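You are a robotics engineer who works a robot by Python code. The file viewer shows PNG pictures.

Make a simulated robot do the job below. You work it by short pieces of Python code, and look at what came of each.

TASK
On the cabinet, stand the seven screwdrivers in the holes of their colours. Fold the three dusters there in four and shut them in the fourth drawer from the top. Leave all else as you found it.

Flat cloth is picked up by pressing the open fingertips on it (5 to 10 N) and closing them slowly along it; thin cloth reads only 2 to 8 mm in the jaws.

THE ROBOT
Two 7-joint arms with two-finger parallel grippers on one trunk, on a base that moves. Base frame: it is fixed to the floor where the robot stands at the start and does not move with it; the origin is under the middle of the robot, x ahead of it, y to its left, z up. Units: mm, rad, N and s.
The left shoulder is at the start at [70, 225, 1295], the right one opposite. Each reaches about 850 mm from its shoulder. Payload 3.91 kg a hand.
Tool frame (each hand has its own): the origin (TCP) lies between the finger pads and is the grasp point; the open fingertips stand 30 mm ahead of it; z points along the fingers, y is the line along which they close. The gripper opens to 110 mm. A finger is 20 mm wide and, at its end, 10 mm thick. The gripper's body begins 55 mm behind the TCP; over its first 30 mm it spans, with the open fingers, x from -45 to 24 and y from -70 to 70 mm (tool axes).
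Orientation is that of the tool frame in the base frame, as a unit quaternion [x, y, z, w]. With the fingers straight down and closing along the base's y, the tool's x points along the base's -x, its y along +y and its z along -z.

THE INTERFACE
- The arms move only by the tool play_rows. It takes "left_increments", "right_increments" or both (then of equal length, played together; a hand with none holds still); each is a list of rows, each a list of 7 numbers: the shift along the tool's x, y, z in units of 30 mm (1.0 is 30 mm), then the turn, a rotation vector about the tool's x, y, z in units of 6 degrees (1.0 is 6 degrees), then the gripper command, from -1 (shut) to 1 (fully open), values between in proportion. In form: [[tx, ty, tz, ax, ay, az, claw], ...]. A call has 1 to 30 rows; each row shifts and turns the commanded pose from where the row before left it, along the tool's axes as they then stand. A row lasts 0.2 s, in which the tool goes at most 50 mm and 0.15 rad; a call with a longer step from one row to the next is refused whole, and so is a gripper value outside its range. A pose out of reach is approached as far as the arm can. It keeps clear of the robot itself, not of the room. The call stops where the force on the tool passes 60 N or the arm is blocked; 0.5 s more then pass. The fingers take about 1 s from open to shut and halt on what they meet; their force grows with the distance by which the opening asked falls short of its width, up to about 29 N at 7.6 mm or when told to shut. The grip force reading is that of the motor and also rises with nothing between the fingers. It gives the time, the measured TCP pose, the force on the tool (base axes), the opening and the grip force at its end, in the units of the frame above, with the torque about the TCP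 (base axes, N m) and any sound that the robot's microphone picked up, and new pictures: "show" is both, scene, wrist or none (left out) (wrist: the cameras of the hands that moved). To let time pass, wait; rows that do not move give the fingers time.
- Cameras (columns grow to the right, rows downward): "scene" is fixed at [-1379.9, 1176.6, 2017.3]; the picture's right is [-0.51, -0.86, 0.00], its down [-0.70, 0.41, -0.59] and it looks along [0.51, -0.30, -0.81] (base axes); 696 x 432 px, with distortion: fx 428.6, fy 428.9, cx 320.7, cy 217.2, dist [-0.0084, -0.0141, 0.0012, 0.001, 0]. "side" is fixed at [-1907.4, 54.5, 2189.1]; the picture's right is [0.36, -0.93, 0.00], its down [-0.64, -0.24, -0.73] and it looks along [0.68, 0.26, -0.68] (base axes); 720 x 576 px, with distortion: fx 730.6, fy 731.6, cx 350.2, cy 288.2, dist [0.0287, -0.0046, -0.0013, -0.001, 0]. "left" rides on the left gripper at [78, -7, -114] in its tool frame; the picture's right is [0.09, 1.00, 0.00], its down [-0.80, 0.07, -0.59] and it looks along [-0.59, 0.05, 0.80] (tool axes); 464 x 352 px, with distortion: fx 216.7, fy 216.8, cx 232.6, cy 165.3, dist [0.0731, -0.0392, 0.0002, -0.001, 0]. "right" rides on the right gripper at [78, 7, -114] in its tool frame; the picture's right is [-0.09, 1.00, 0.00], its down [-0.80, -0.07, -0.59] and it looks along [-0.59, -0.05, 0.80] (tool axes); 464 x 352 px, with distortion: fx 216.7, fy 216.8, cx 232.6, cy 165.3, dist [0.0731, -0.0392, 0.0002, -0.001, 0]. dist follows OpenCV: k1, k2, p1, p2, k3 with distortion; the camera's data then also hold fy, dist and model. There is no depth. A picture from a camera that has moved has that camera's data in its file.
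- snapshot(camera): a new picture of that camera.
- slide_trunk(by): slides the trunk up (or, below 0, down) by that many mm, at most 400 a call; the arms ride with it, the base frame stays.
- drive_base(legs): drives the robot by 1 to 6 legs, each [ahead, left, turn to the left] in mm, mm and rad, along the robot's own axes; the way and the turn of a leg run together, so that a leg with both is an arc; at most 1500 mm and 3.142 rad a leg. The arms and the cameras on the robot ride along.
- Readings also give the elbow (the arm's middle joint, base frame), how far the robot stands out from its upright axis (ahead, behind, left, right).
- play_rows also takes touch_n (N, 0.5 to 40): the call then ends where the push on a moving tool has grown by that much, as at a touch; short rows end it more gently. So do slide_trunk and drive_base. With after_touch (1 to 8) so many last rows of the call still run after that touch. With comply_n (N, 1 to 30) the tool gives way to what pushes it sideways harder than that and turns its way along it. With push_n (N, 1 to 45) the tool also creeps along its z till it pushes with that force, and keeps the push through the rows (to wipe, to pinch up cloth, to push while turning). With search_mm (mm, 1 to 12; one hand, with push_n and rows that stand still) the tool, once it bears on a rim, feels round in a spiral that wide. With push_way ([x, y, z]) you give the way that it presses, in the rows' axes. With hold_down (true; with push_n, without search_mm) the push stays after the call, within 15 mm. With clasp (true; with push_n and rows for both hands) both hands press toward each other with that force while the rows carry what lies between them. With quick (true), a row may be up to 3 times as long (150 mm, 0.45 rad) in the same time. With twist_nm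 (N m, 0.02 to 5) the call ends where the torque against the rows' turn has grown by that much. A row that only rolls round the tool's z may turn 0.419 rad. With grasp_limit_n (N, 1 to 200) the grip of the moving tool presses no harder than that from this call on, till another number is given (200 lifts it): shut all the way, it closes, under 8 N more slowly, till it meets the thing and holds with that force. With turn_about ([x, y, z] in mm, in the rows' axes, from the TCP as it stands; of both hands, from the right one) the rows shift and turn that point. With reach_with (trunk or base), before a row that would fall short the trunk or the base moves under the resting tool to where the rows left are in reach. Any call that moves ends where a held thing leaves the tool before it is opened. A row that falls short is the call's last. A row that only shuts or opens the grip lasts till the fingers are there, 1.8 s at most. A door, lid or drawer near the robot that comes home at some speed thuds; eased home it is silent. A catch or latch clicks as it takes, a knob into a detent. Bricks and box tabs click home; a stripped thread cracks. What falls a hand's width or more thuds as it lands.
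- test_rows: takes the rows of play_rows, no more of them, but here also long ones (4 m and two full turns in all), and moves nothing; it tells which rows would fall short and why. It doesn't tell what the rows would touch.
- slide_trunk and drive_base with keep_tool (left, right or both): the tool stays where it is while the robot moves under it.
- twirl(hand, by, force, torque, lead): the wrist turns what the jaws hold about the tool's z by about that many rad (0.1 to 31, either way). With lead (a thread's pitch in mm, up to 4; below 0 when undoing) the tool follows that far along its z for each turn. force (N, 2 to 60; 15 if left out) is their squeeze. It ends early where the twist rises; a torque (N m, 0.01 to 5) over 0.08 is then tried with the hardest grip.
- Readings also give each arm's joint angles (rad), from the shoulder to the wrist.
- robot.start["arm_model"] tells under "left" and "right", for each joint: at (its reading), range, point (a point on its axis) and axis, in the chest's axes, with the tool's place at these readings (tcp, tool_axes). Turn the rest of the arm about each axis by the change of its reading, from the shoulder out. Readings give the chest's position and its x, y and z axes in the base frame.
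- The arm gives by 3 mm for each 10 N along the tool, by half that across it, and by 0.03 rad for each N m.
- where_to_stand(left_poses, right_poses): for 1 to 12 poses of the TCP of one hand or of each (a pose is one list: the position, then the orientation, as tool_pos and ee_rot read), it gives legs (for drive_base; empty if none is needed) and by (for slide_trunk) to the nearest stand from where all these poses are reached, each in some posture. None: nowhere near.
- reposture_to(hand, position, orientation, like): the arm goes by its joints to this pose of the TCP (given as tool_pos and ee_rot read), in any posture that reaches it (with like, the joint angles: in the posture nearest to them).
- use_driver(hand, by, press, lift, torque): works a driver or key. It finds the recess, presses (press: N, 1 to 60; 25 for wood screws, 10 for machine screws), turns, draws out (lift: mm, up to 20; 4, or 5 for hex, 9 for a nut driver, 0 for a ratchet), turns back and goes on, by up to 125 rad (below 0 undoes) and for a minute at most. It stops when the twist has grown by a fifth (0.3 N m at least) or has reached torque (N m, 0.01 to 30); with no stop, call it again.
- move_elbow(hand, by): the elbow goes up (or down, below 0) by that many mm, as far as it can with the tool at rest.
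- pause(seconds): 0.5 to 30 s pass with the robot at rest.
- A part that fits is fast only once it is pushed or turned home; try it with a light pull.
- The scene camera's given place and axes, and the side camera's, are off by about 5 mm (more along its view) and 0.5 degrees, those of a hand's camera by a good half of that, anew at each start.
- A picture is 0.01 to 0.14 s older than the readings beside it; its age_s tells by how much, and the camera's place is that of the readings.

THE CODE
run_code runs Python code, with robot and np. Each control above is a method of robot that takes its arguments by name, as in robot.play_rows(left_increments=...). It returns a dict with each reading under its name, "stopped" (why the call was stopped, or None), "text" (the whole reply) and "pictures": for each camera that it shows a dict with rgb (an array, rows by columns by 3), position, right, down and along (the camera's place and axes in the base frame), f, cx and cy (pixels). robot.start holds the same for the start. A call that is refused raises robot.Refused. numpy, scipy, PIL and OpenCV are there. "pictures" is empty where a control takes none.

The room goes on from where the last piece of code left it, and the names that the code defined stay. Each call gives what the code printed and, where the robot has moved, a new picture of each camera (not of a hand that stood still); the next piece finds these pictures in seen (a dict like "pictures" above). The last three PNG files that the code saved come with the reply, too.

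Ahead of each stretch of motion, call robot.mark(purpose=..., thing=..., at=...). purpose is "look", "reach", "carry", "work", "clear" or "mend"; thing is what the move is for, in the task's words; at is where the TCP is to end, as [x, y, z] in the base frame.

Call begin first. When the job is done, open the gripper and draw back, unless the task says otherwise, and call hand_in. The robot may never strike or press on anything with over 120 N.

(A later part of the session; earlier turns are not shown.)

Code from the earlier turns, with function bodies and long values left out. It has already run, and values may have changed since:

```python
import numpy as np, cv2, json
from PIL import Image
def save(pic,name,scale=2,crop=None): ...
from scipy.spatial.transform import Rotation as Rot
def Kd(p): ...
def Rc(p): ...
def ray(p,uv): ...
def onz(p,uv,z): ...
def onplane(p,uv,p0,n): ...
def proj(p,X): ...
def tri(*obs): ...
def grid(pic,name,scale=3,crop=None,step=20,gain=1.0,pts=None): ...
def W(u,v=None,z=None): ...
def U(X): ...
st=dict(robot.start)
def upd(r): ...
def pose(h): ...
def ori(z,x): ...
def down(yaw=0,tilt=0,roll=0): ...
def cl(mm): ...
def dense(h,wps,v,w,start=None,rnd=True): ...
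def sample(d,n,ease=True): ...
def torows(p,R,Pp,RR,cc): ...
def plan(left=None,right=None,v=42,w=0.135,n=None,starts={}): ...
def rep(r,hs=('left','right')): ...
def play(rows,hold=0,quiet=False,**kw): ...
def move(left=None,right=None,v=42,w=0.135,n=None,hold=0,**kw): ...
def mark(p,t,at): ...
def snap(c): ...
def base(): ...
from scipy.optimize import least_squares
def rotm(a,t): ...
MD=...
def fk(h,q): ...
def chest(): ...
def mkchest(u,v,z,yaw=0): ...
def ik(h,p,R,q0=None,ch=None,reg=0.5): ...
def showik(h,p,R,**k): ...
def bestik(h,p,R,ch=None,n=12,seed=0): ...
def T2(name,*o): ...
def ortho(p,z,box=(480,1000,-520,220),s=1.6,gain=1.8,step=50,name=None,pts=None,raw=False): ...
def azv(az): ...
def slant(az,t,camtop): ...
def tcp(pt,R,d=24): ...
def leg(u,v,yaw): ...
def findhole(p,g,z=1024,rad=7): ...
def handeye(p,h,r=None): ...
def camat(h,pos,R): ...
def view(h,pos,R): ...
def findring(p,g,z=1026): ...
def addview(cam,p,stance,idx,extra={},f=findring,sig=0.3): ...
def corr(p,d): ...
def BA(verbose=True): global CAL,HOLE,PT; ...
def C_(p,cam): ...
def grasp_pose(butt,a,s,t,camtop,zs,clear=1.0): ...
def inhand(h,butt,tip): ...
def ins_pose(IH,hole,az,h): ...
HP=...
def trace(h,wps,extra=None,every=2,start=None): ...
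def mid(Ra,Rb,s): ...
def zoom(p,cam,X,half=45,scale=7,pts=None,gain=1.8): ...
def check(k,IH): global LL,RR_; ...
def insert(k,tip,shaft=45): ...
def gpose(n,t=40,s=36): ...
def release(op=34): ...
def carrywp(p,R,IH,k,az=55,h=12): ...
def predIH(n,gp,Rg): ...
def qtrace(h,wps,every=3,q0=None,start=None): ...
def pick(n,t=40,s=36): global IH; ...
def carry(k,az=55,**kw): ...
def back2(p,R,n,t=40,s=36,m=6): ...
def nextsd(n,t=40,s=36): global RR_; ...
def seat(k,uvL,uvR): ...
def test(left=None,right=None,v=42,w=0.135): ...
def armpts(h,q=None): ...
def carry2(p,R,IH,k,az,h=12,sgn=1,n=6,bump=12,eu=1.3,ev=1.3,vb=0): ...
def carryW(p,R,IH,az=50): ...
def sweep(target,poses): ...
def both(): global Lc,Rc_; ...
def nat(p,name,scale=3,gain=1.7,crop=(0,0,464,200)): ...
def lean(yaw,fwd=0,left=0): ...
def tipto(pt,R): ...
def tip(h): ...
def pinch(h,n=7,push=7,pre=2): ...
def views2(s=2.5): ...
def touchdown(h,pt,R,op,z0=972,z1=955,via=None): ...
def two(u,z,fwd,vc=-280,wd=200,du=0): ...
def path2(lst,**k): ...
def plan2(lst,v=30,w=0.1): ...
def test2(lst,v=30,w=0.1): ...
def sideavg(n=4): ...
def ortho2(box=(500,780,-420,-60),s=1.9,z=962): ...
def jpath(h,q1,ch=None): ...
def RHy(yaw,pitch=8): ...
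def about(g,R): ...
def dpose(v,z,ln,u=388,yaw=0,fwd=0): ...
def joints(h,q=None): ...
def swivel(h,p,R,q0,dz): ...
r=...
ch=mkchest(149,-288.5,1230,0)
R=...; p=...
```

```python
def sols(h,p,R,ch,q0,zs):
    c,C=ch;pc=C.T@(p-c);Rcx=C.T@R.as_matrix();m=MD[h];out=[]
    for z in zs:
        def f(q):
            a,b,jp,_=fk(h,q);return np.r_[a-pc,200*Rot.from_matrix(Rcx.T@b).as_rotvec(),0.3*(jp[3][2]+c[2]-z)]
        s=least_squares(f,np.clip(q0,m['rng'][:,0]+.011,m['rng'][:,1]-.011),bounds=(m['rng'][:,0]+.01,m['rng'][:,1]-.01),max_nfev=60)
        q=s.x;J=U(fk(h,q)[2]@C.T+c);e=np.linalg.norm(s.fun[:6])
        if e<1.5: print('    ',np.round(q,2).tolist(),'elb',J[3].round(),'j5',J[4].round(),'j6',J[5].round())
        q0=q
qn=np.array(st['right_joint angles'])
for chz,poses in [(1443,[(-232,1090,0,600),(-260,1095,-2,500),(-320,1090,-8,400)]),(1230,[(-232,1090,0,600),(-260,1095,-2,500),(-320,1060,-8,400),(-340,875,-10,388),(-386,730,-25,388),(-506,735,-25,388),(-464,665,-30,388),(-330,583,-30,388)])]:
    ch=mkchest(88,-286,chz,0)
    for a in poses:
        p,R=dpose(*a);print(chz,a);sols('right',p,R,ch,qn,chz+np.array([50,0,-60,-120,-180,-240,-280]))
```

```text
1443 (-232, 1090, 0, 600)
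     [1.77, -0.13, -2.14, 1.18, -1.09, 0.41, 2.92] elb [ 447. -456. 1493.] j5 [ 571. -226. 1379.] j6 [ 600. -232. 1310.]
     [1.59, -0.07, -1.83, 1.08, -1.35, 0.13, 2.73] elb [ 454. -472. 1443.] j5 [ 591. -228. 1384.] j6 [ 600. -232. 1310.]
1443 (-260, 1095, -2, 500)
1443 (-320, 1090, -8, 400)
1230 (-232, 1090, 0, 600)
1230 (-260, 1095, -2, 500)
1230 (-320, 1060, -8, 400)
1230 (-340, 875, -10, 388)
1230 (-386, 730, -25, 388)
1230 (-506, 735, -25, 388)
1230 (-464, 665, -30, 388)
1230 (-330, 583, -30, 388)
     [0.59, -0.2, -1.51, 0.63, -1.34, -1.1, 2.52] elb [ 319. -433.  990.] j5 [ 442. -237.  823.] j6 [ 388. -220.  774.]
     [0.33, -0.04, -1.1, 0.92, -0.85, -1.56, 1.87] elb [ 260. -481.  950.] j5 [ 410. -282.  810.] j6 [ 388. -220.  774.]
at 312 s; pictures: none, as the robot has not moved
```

```python
def manifold(h,p,R,ch,n=40,seed=0,show=True,nshow=4):
    c,C=ch;pc=C.T@(p-c);Rcx=C.T@R.as_matrix();m=MD[h];rs=np.random.RandomState(seed);lo,hi=m['rng'][:,0]+.01,m['rng'][:,1]-.01;out=[]
    def f(q):
        a,b,jp,_=fk(h,q);return np.r_[a-pc,200*Rot.from_matrix(Rcx.T@b).as_rotvec()]
    for i in range(n):
        q0=lo+(hi-lo)*(0.1+0.8*rs.rand(7))
        s=least_squares(f,q0,bounds=(lo,hi),max_nfev=30)
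        if np.linalg.norm(s.fun)<0.5:
            J=U(fk(h,s.x)[2]@C.T+c);out.append((J[3][2],s.x,J))
    out.sort(key=lambda x:x[0])
    if show:
        for k in sorted(set(np.linspace(0,len(out)-1,nshow).round().astype(int))) if out else []:
            z,q,J=out[k];print('    ',np.round(q,2).tolist(),'elb',J[3].round(),'j5',J[4].round(),'j6',J[5].round())
    return out
import time;t0=time.time()
for chz,poses in [(1443,[(-232,1090,0,600),(-260,1095,-2,500),(-320,1090,-8,400)]),(1230,[(-232,1090,0,600),(-260,1095,-2,500),(-320,1060,-8,400),(-340,875,-10,388),(-386,730,-25,388),(-506,735,-25,388),(-464,665,-30,388)])]:
    ch=mkchest(88,-286,chz,0)
    for a in poses:
        p,R=dpose(*a);print(chz,a);manifold('right',p,R,ch,n=25)
print(time.time()-t0)
```

```text
1443 (-232, 1090, 0, 600)
     [0.5, -0.3, -0.48, 1.35, -0.01, -1.93, 0.57] elb [ 308. -415. 1203.] j5 [ 541. -270. 1284.] j6 [ 600. -232. 1310.]
     [0.64, -0.21, -0.78, 1.25, 0.83, -1.99, -0.03] elb [ 341. -434. 1220.] j5 [ 532. -230. 1279.] j6 [ 600. -232. 1310.]
     [2.02, -0.3, -2.55, 1.31, -0.53, 0.66, -2.95] elb [ 418. -412. 1552.] j5 [ 555. -241. 1369.] j6 [ 600. -232. 1310.]
     [2.02, -0.3, -2.56, 1.31, -0.51, 0.66, -2.94] elb [ 417. -411. 1553.] j5 [ 555. -241. 1369.] j6 [ 600. -232. 1310.]
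1443 (-260, 1095, -2, 500)
     [1.98, -0.05, -2.21, 1.71, -0.91, 0.33, -2.99] elb [ 434. -482. 1553.] j5 [ 476. -254. 1386.] j6 [ 500. -252. 1315.]
     [1.99, -0.05, -2.22, 1.71, -0.9, 0.34, -2.98] elb [ 433. -480. 1555.] j5 [ 475. -254. 1386.] j6 [ 500. -252. 1315.]
     [2.14, -0.16, -2.38, 1.74, -0.64, 0.43, -2.85] elb [ 411. -449. 1589.] j5 [ 470. -259. 1383.] j6 [ 500. -252. 1315.]
1443 (-320, 1090, -8, 400)
     [2.43, -0.35, -2.46, 2.13, -0.33, 0.34, -2.5] elb [ 348. -398. 1644.] j5 [ 380. -294. 1380.] j6 [ 400. -289. 1308.]
1230 (-232, 1090, 0, 600)
     [2.13, -0.12, -1.94, 1.11, -1.46, 0.68, 2.73] elb [ 411. -459. 1381.] j5 [ 557. -213. 1368.] j6 [ 600. -232. 1310.]
     [2.46, -0.22, -2.43, 1.36, -0.61, 1.05, -2.99] elb [ 350. -434. 1447.] j5 [ 536. -242. 1347.] j6 [ 600. -232. 1310.]
     [2.47, -0.22, -2.44, 1.36, -0.57, 1.05, -2.97] elb [ 347. -433. 1448.] j5 [ 536. -243. 1347.] j6 [ 600. -232. 1310.]
1230 (-260, 1095, -2, 500)
     [2.52, 0.03, -2.12, 1.75, -0.93, 0.86, -2.99] elb [ 338. -503. 1469.] j5 [ 444. -259. 1364.] j6 [ 500. -252. 1315.]
     [2.56, 0.01, -2.16, 1.76, -0.85, 0.88, -2.95] elb [ 329. -498. 1476.] j5 [ 443. -262. 1363.] j6 [ 500. -252. 1315.]
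1230 (-320, 1060, -8, 400)
1230 (-340, 875, -10, 388)
1230 (-386, 730, -25, 388)
     [-0.07, 0.17, -0.69, 1.79, -0.62, -1.99, 1.31] elb [ 152. -551.  932.] j5 [ 370. -366.  930.] j6 [ 388. -293.  929.]
     [-0.03, 0.24, -0.79, 1.81, -0.41, -1.97, 1.19] elb [ 163. -568.  935.] j5 [ 362. -363.  930.] j6 [ 388. -293.  929.]
     [0.05, 0.31, -0.93, 1.82, -0.11, -1.95, 1.01] elb [ 182. -588.  941.] j5 [ 351. -358.  929.] j6 [ 388. -293.  929.]
     [1.37, -0.02, -2.21, 1.66, -1.4, -0.19, -2.94] elb [ 447. -489. 1159.] j5 [ 402. -259.  995.] j6 [ 388. -293.  929.]
1230 (-506, 735, -25, 388)
     [-0.28, 0.07, -0.13, 1.92, -1.27, -1.99, 1.4] elb [  94. -529.  937.] j5 [ 377. -487.  935.] j6 [ 388. -413.  934.]
     [-0.19, 0.53, -0.61, 2.02, -0.11, -1.83, 0.81] elb [ 122. -653.  967.] j5 [ 338. -469.  939.] j6 [ 388. -413.  934.]
     [-0.15, 0.58, -0.7, 2.02, 0.07, -1.83, 0.71] elb [ 133. -664.  973.] j5 [ 333. -464.  937.] j6 [ 388. -413.  934.]
     [0.37, 0.71, -1.44, 1.93, 1.18, -1.96, 0.13] elb [ 245. -692. 1007.] j5 [ 319. -433.  912.] j6 [ 388. -413.  934.]
1230 (-464, 665, -30, 388)
     [0.03, 0.46, -0.94, 1.7, -0.09, -1.77, 1.01] elb [ 177. -629.  954.] j5 [ 349. -415.  874.] j6 [ 388. -354.  856.]
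     [0.08, 0.48, -1.06, 1.69, 0.21, -1.77, 0.81] elb [ 189. -635.  958.] j5 [ 337. -407.  869.] j6 [ 388. -354.  855.]
     [0.22, 0.48, -1.31, 1.64, 0.79, -1.81, 0.42] elb [ 221. -633.  963.] j5 [ 321. -388.  855.] j6 [ 388. -354.  855.]
     [0.28, 0.47, -1.4, 1.61, 0.99, -1.84, 0.29] elb [ 235. -629.  965.] j5 [ 319. -382.  848.] j6 [ 388. -354.  855.]
11.076935768127441
at 312 s; pictures: none, as the robot has not moved
```

```python
SW=[(-400,755,-18),(-464,745,-30),(-506,735,-33),(-510,690,-35),(-464,665,-35),(-404,640,-35),(-354,610,-35),(-320,583,-30)]
def relpath(path,du,dv,dz): return [dpose(v-dv,z-dz,ln,388-du)+(-1,) for v,z,ln in path]
for du,dv,dz in [(-205,0,-330),(-205,0,-280),(-205,80,-330),(-205,150,-330),(-205,80,-380)]:
    print(du,dv,dz,end=': ');r=test(right=relpath(SW,du,dv,dz),v=40)
print(st.keys());print({k:v for k,v in st.items() if 'trunk' in k})
p,R=pose('left');X=U(R.apply(HP)+p);print(X.max(0),X.min(0))
```

```text
-205 0 -330: 15 right hand would fall short: row 13, 14, 15 (row 13: the arm would meet the robot's body; short by 33.0 mm and 0.0 rad; the last pose is in reach with the trunk moved by -50.0 mm; with reach_with the robot looks for a place from which the rows are in reach)
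-205 0 -280: 15 right hand would fall short: row 12, 13, 14, 15 (row 12: the arm would meet the robot's body; short by 20.0 mm and 0.0 rad; the last pose is in reach with the trunk moved by -100.0 mm; with reach_with the robot looks for a place from which the rows are in reach)
-205 80 -330: 17 every row is in reach
-205 150 -330: 18 every row is in reach
-205 80 -380: 17 every row is in reach
dict_keys(['stopped', 'text', 'time_s', 'left_tool_pos', 'left_ee_rot', 'left_ft_force', 'left_moment', 'left_opening', 'left_grip_force', 'left_joint angles', 'left_elbow', 'right_tool_pos', 'right_ee_rot', 'right_ft_force', 'right_moment', 'right_opening', 'right_grip_force', 'right_joint angles', 'right_elbow', 'trunk travel left (down, up)', 'robot x, y, heading', 'stands out', 'chest position', 'chest axes', 'pictures', 'arm_model', 'left hand out of reach, approached as far as the arm can', "left joints allow a turn about the tool's z of", "right joints allow a turn about the tool's z of", 'stopped in row 6 (right hand)', 'left_mean force', 'right_mean force', 'stopped in row 5 (left hand)', 'stopped in row 8 (right hand)', 'right hand out of reach, approached as far as the arm can', 'stops so far', 'stopped in row 9 (right hand)', 'stopped in row 7 (left hand)', 'the left forearm leant on something, up to 43 N', 'stopped in row 9 (left hand)', 'stopped in row 6 (left hand)', 'stopped in row 7 (right hand)'])
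{'trunk travel left (down, up)': [-939.0, 1.0]}
[ 661.2  103.1 1318.2] [ 515.3  -55.6 1083. ]
at 312 s; pictures: scene, side
```

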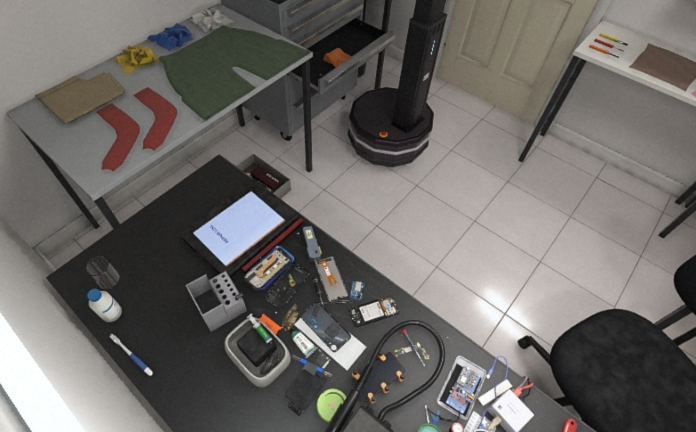

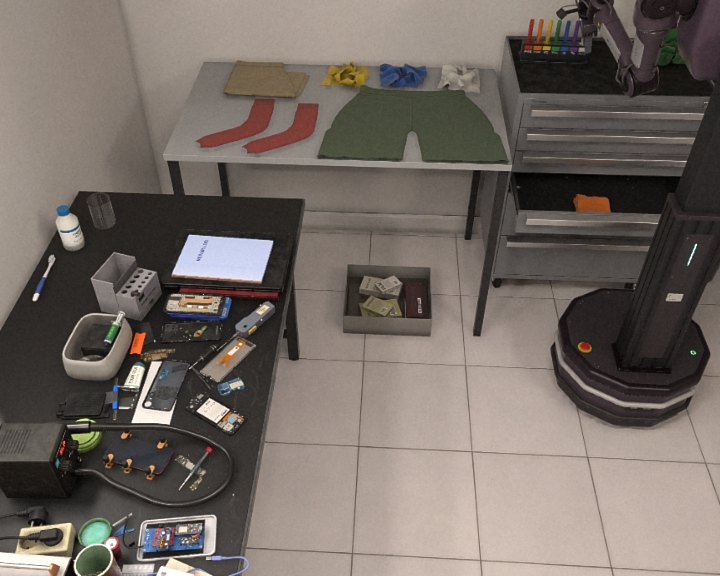

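```python
mark('carry','beige duster',tipto((393,-152,1090),lean(0)))
r=upd(robot.drive_base(legs=[leg(78-207,-289+80,0)]));rep(r);print(base())
for h in('left','right'):
    p,R=pose(h);X=U(R.apply(HP)+p);print(h,X.max(0),X.min(0));print(joints(h)[0][3:].round())
views2()
```

```text
t=314.6 stop=None
 left: U=[ 397.3   56.5 1118.5] z=[0.2, -0.21, -0.96] x=[0.05, 0.98, -0.21] F=[ 1.4  0.1 -1.9] open=33.4 grip=0.1 q=[0.26, -0.13, 0.26, 1.82, 0.2, -1.89, -2.01] elb=[  43.  -16. 1162.]
 right: U=[ 393.2 -152.8 1120. ] z=[0.01, -0.0, -1.0] x=[-1.0, -0.0, -0.01] F=[ 0.2 -0.5 -0.6] open=3.0 grip=29.4 q=[1.62, -0.07, -1.87, 1.1, -1.32, 0.17, 2.76] elb=[ 243. -392. 1452.] 
  stops so far: 2
(array([-125.6, -207.6]), np.float64(-0.3842239412061292))
left [ 455.6  182.8 1318.8] [ 309.5   24.  1083.6]
[[  45.  -15. 1161.]
 [ 297.   62. 1271.]
 [ 357.   96. 1301.]
 [ 368.   84. 1248.]]
right [ 437.9  -82.4 1310.5] [ 292.5 -222.6 1089.9]
[[ 245. -391. 1452.]
 [ 378. -147. 1385.]
 [ 390. -152. 1311.]
 [ 391. -152. 1256.]]
at 315 s; pictures: scene, right, left, side, b.png
```

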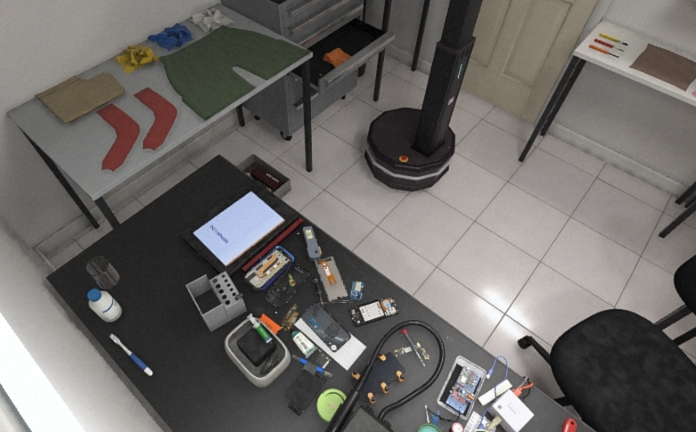

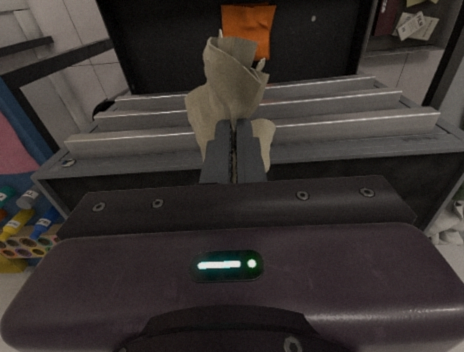

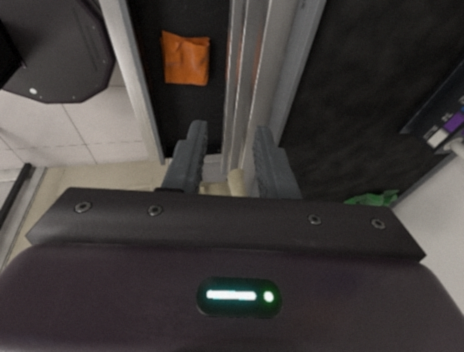

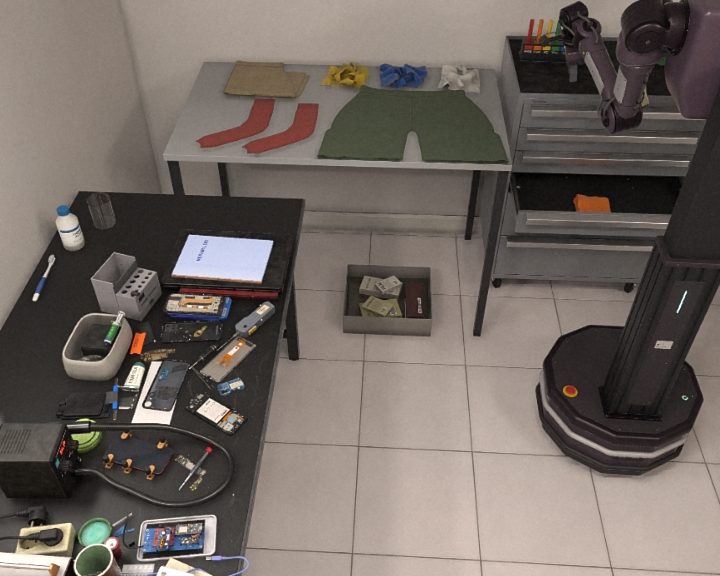

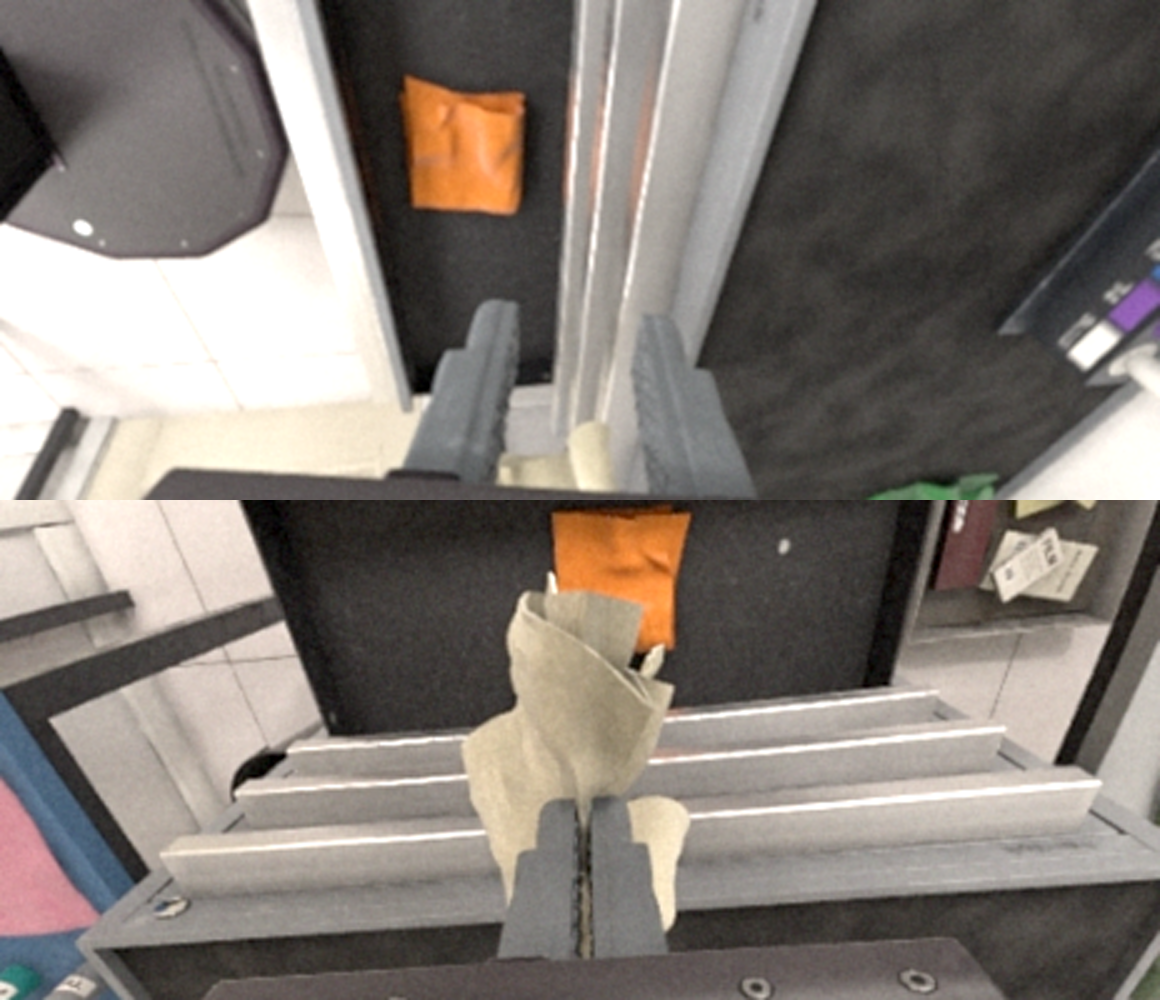

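```python
mark('carry','beige duster',tipto((393,-152,760),lean(0)))
r=upd(robot.slide_trunk(by=-330));rep(r)
views2()
r=test(right=[dpose(*a)+(-1,) for a in SW],v=40)
Image.fromarray(np.hstack([ortho(Lc,570,(240,520,-520,200),1.0),ortho(Rc_,570,(240,520,-520,200),1.0)])).save('a.png')
```

```text
t=319.1 stop=None
 left: U=[398.4  55.2 789. ] z=[0.2, -0.21, -0.96] x=[0.05, 0.98, -0.21] F=[ 1.7  1.2 -1.1] open=33.4 grip=0.0 q=[0.26, -0.13, 0.26, 1.82, 0.2, -1.89, -2.01] elb=[ 44. -17. 832.]
 right: U=[ 394.3 -154.2  790.1] z=[0.0, -0.0, -1.0] x=[-1.0, -0.0, -0.0] F=[-0.6  0.2  2. ] open=3.0 grip=29.1 q=[1.62, -0.07, -1.87, 1.1, -1.32, 0.17, 2.75] elb=[ 243. -392. 1123.] 
  stops so far: 2
17 every row is in reach
at 319 s; pictures: scene, right, left, side, b.png, a.png
```

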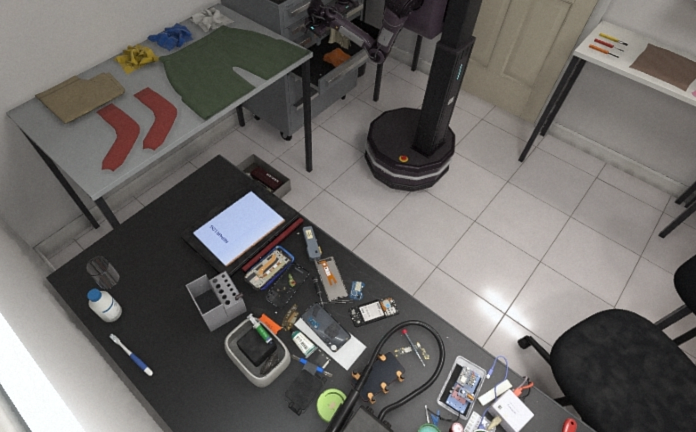

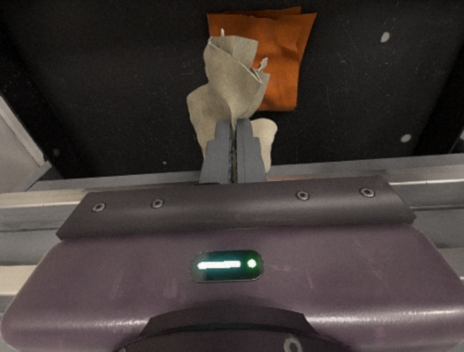

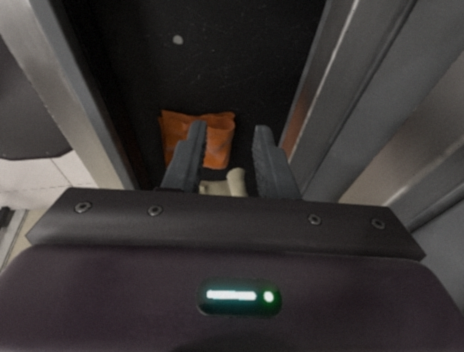

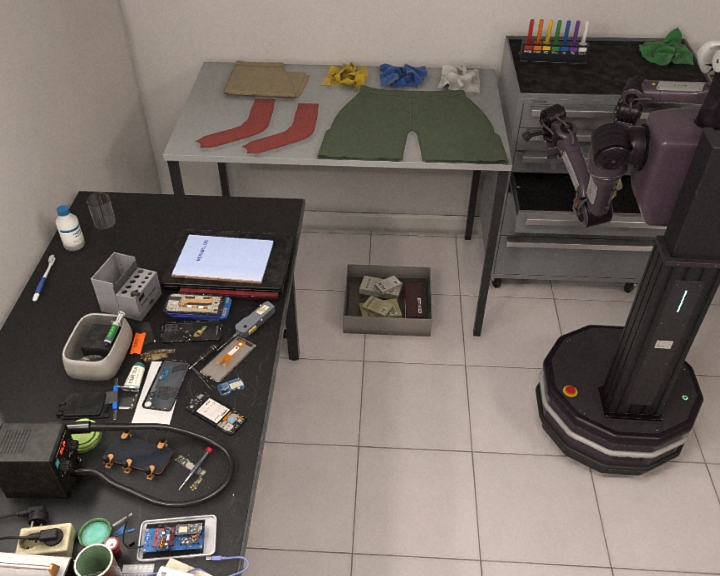

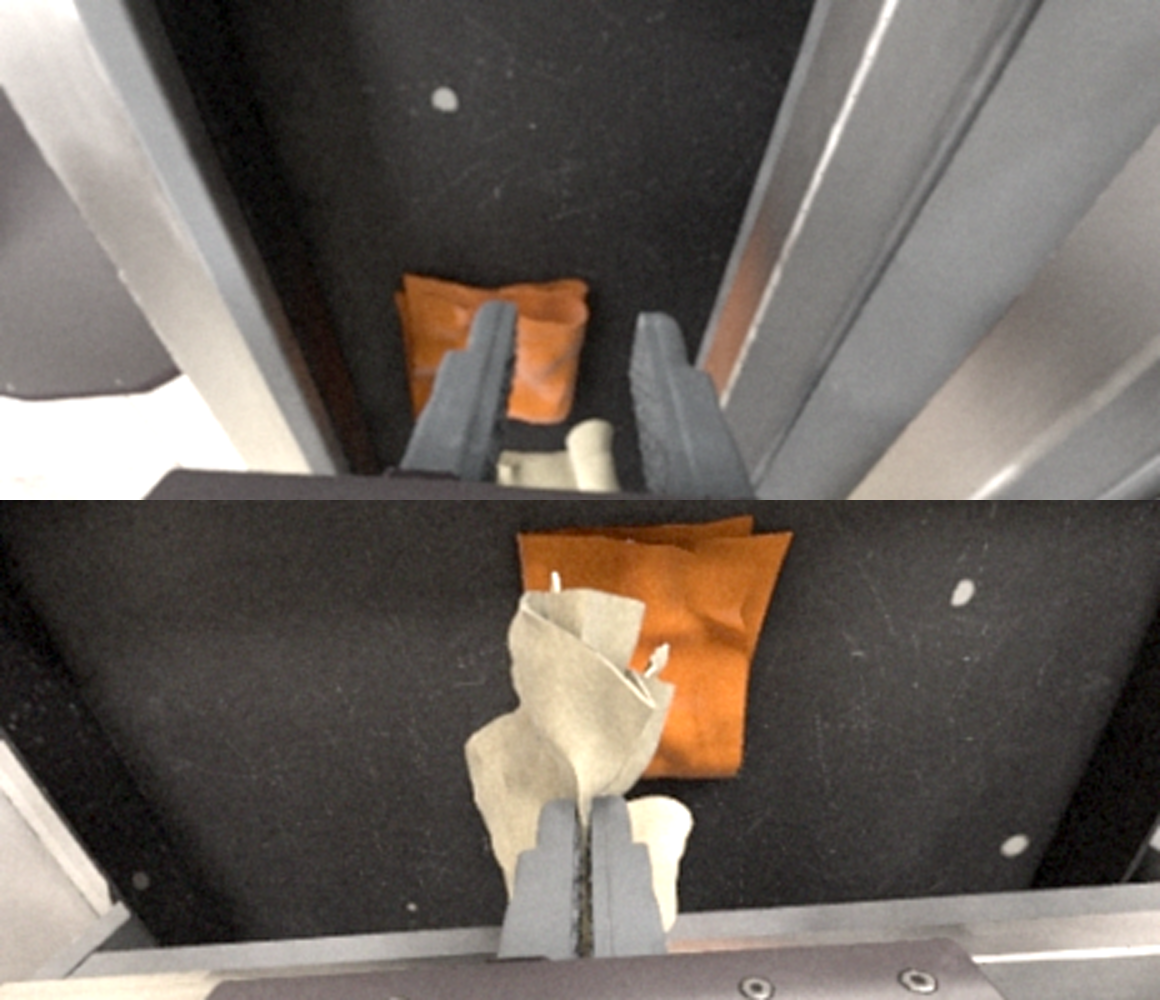

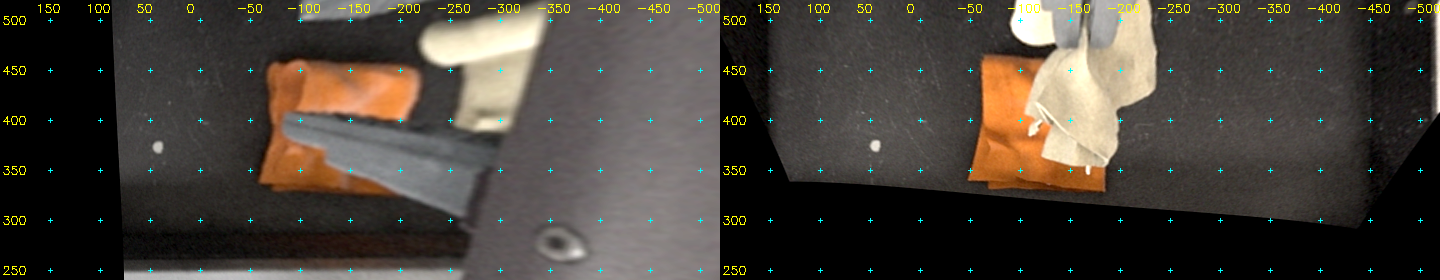

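```python
mark('carry','beige duster',dpose(-464,750,-30)[0])
r=move(right=[dpose(-300,762,-8)+(-1,),dpose(-400,757,-20)+(-1,),dpose(-464,750,-30)+(-1,)],v=30)
print(joints('right')[0][3:].round())
views2()
ortho(Rc_,568,(260,520,-620,-200),2.2,name='a.png');
```

```text
t=321.9 stop=None
 right: U=[ 387.8 -449.9  775.8] z=[0.0, -0.5, -0.86] x=[-1.0, -0.0, -0.0] F=[-2.2  1.5  0.3] open=3.0 grip=29.0 q=[1.79, 0.28, -2.3, 1.46, -1.41, 0.05, 2.68] elb=[ 233. -501. 1165.] 
  right joints allow a turn about the tool's z of: [0.349, -5.76] | stops so far: 2
[[ 236. -502. 1164.]
 [ 382. -315. 1005.]
 [ 386. -355.  941.]
 [ 386. -382.  894.]]
at 322 s; pictures: scene, right, side, b.png, a.png
```

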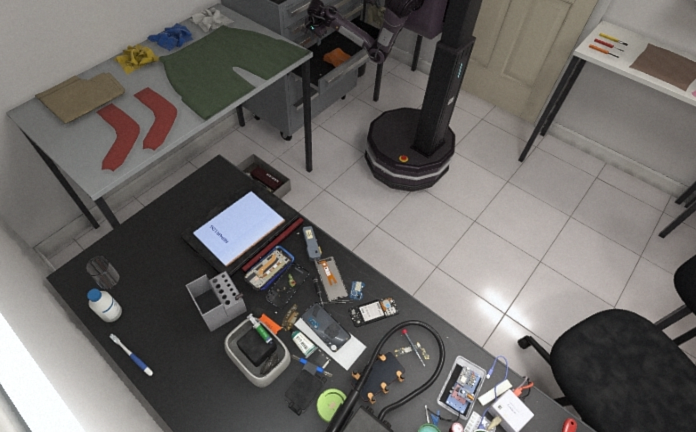

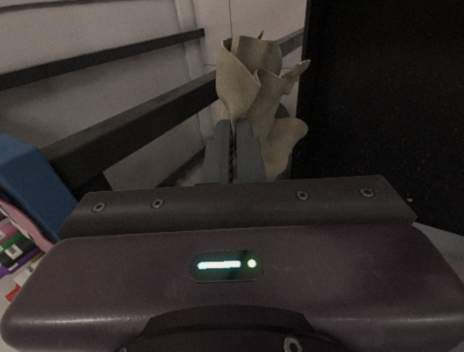

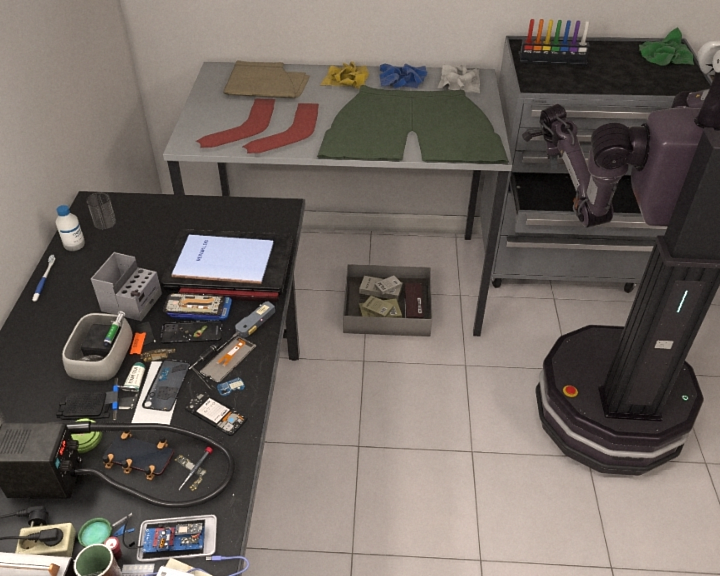

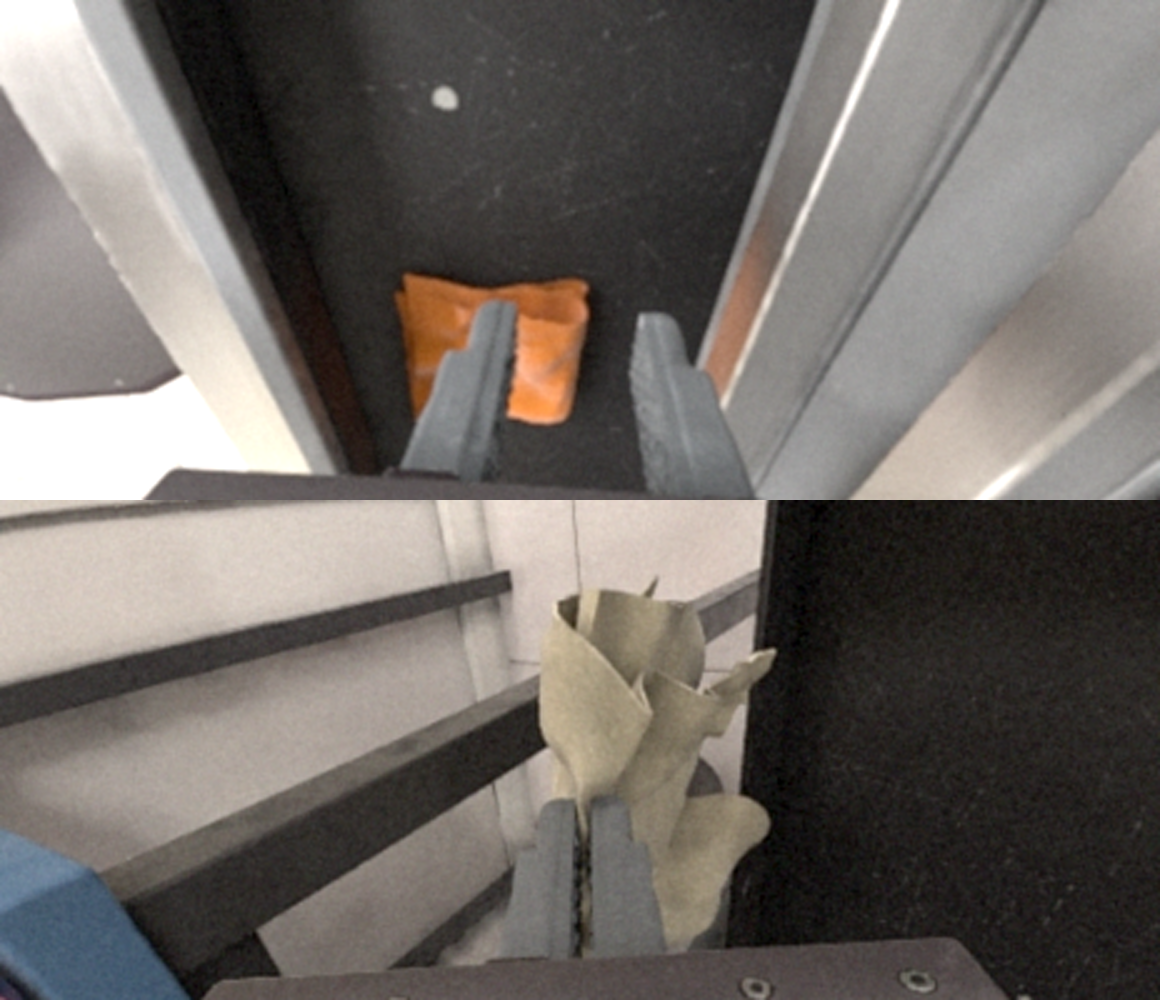

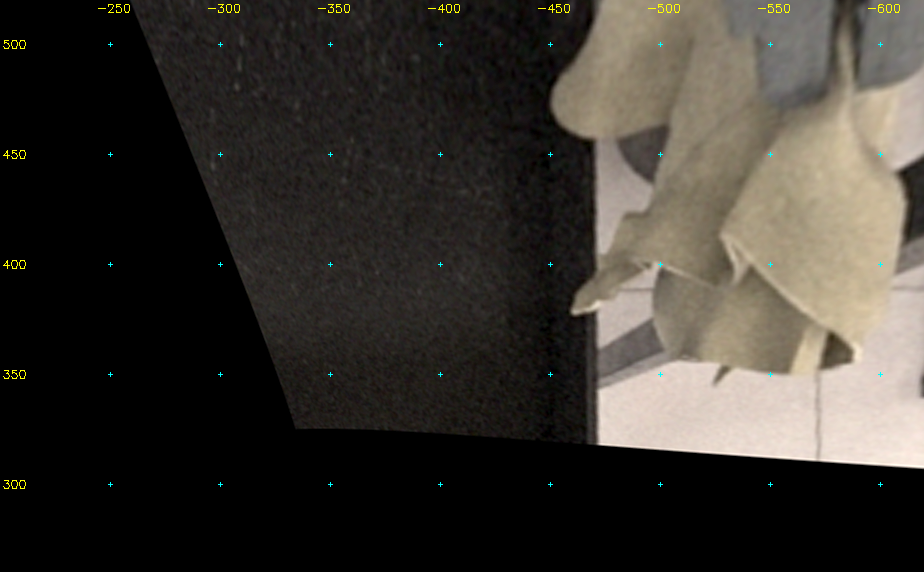

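```python
P1=[(-498,740,-33),(-502,695,-35),(-456,668,-35),(-400,642,-35)]
r=test(right=[dpose(*a)+(-1,) for a in P1],v=18)
if 'every' in r['text']:
    mark('carry','beige duster',dpose(-315,585,-30)[0])
    r=move(right=[dpose(*a)+(-1,) for a in P1],v=16)
    print(joints('right')[0][3:].round())
    views2()
```

```text
12 every row is in reach
t=326.1 stop=None
 right: U=[ 388.5 -380.1  666.1] z=[-0.0, -0.57, -0.82] x=[-1.0, 0.0, -0.0] F=[-2.5 -0.9  1.4] open=3.0 grip=29.3 q=[1.45, -0.07, -2.35, 0.99, -1.39, 0.03, 2.69] elb=[ 240. -400. 1064.] 
  right joints allow a turn about the tool's z of: [0.349, -5.76] | stops so far: 2
[[ 242. -399. 1064.]
 [ 385. -228.  885.]
 [ 387. -272.  824.]
 [ 387. -303.  779.]]
at 326 s; pictures: scene, right, side, b.png
```

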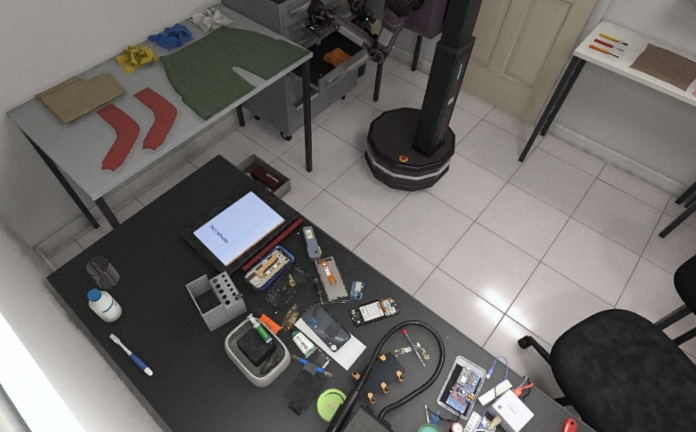

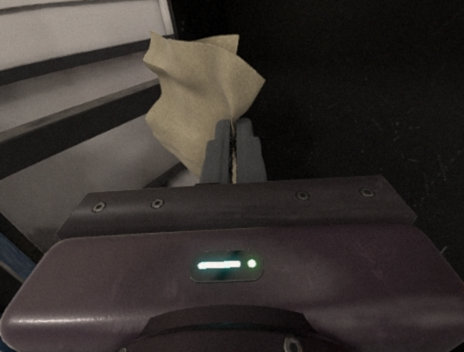

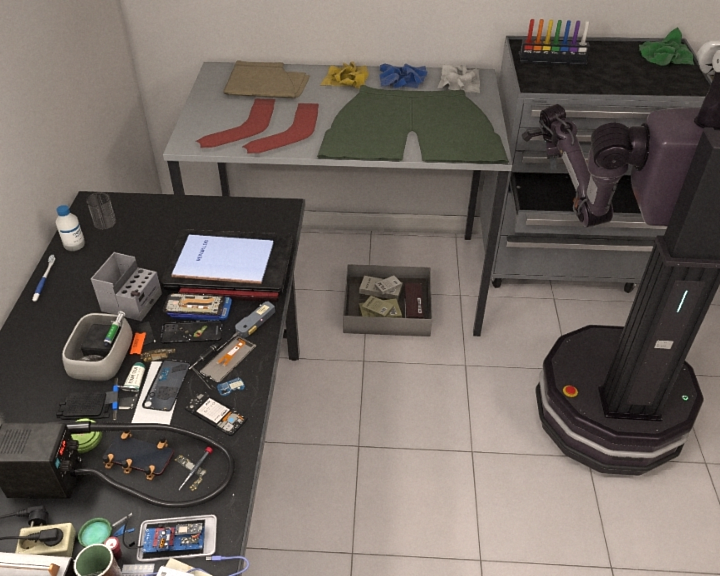

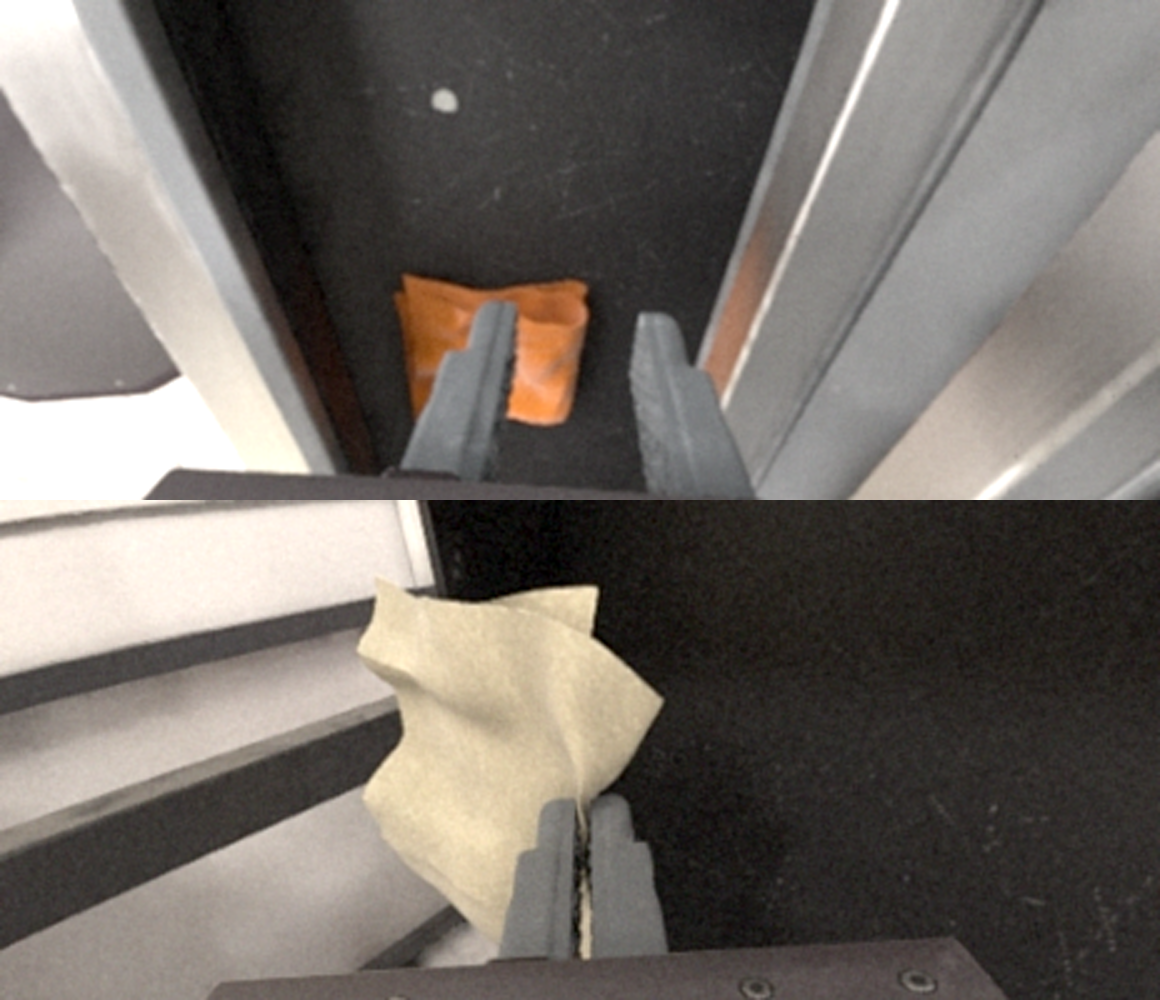

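```python
P1=[(-366,606,-35),(-330,588,-33),(-296,584,-30)]
r=test(right=[dpose(*a)+(-1,) for a in P1],v=18)
if 'every' in r['text']:
    r=move(right=[dpose(*a)+(-1,) for a in P1],v=14)
    print(joints('right')[0][3:].round(),tip('right'))
    views2();ortho(Rc_,572,(260,520,-520,-150),2.2,name='a.png');
```

```text
8 right hand would fall short: row 6 (row 6: the arm would meet the robot's body; short by 9.0 mm and 0.017 rad; another posture of the arm reaches the last pose; with reach_with the robot looks for a place from which the rows are in reach)
at 327 s; pictures: scene, side
```

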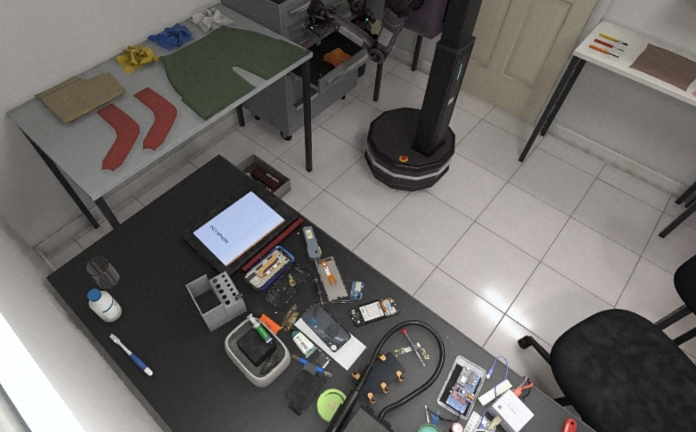

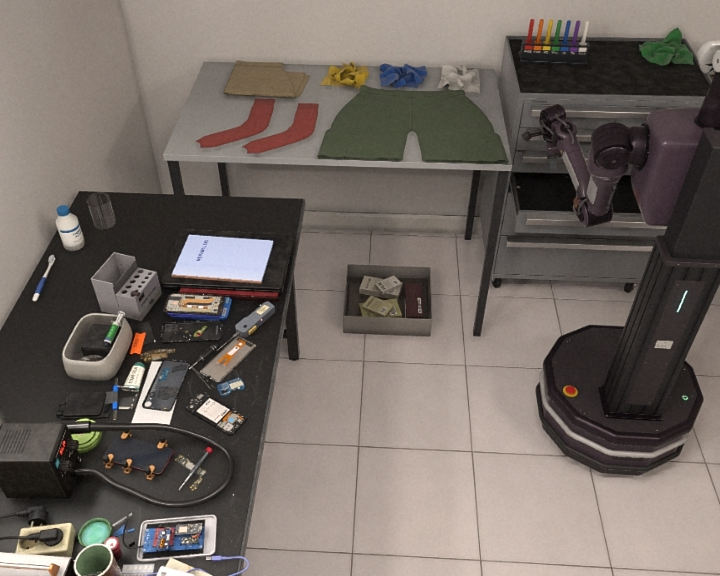

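```python
for P1 in ([(-366,606,-34),(-335,589,-31),(-306,584,-28)],[(-366,606,-33),(-338,589,-29),(-312,584,-26)]):
    r=test(right=[dpose(*a)+(-1,) for a in P1],v=14)
    if 'every' in r['text']:
        r=move(right=[dpose(*a)+(-1,) for a in P1],v=14)
        print(joints('right')[0][3:].round(),tip('right'))
        views2();ortho(Rc_,572,(260,520,-520,-150),2.2,name='a.png');break
```

```text
9 every row is in reach
t=329.3 stop=None
 right: U=[ 388.6 -292.   610.8] z=[-0.0, -0.47, -0.88] x=[-1.0, -0.0, 0.0] F=[-1.1 -0.9 -1.2] open=3.0 grip=28.6 q=[1.16, -0.31, -2.19, 0.42, -1.39, -0.07, 2.45] elb=[ 199. -327.  992.] 
  right joints allow a turn about the tool's z of: [0.698, -5.585] | stops so far: 2
[[ 201. -326.  992.]
 [ 392. -170.  847.]
 [ 387. -203.  780.]
 [ 388. -229.  731.]] [ 388.6 -306.2  584.4]
at 329 s; pictures: scene, right, side, b.png, a.png
```

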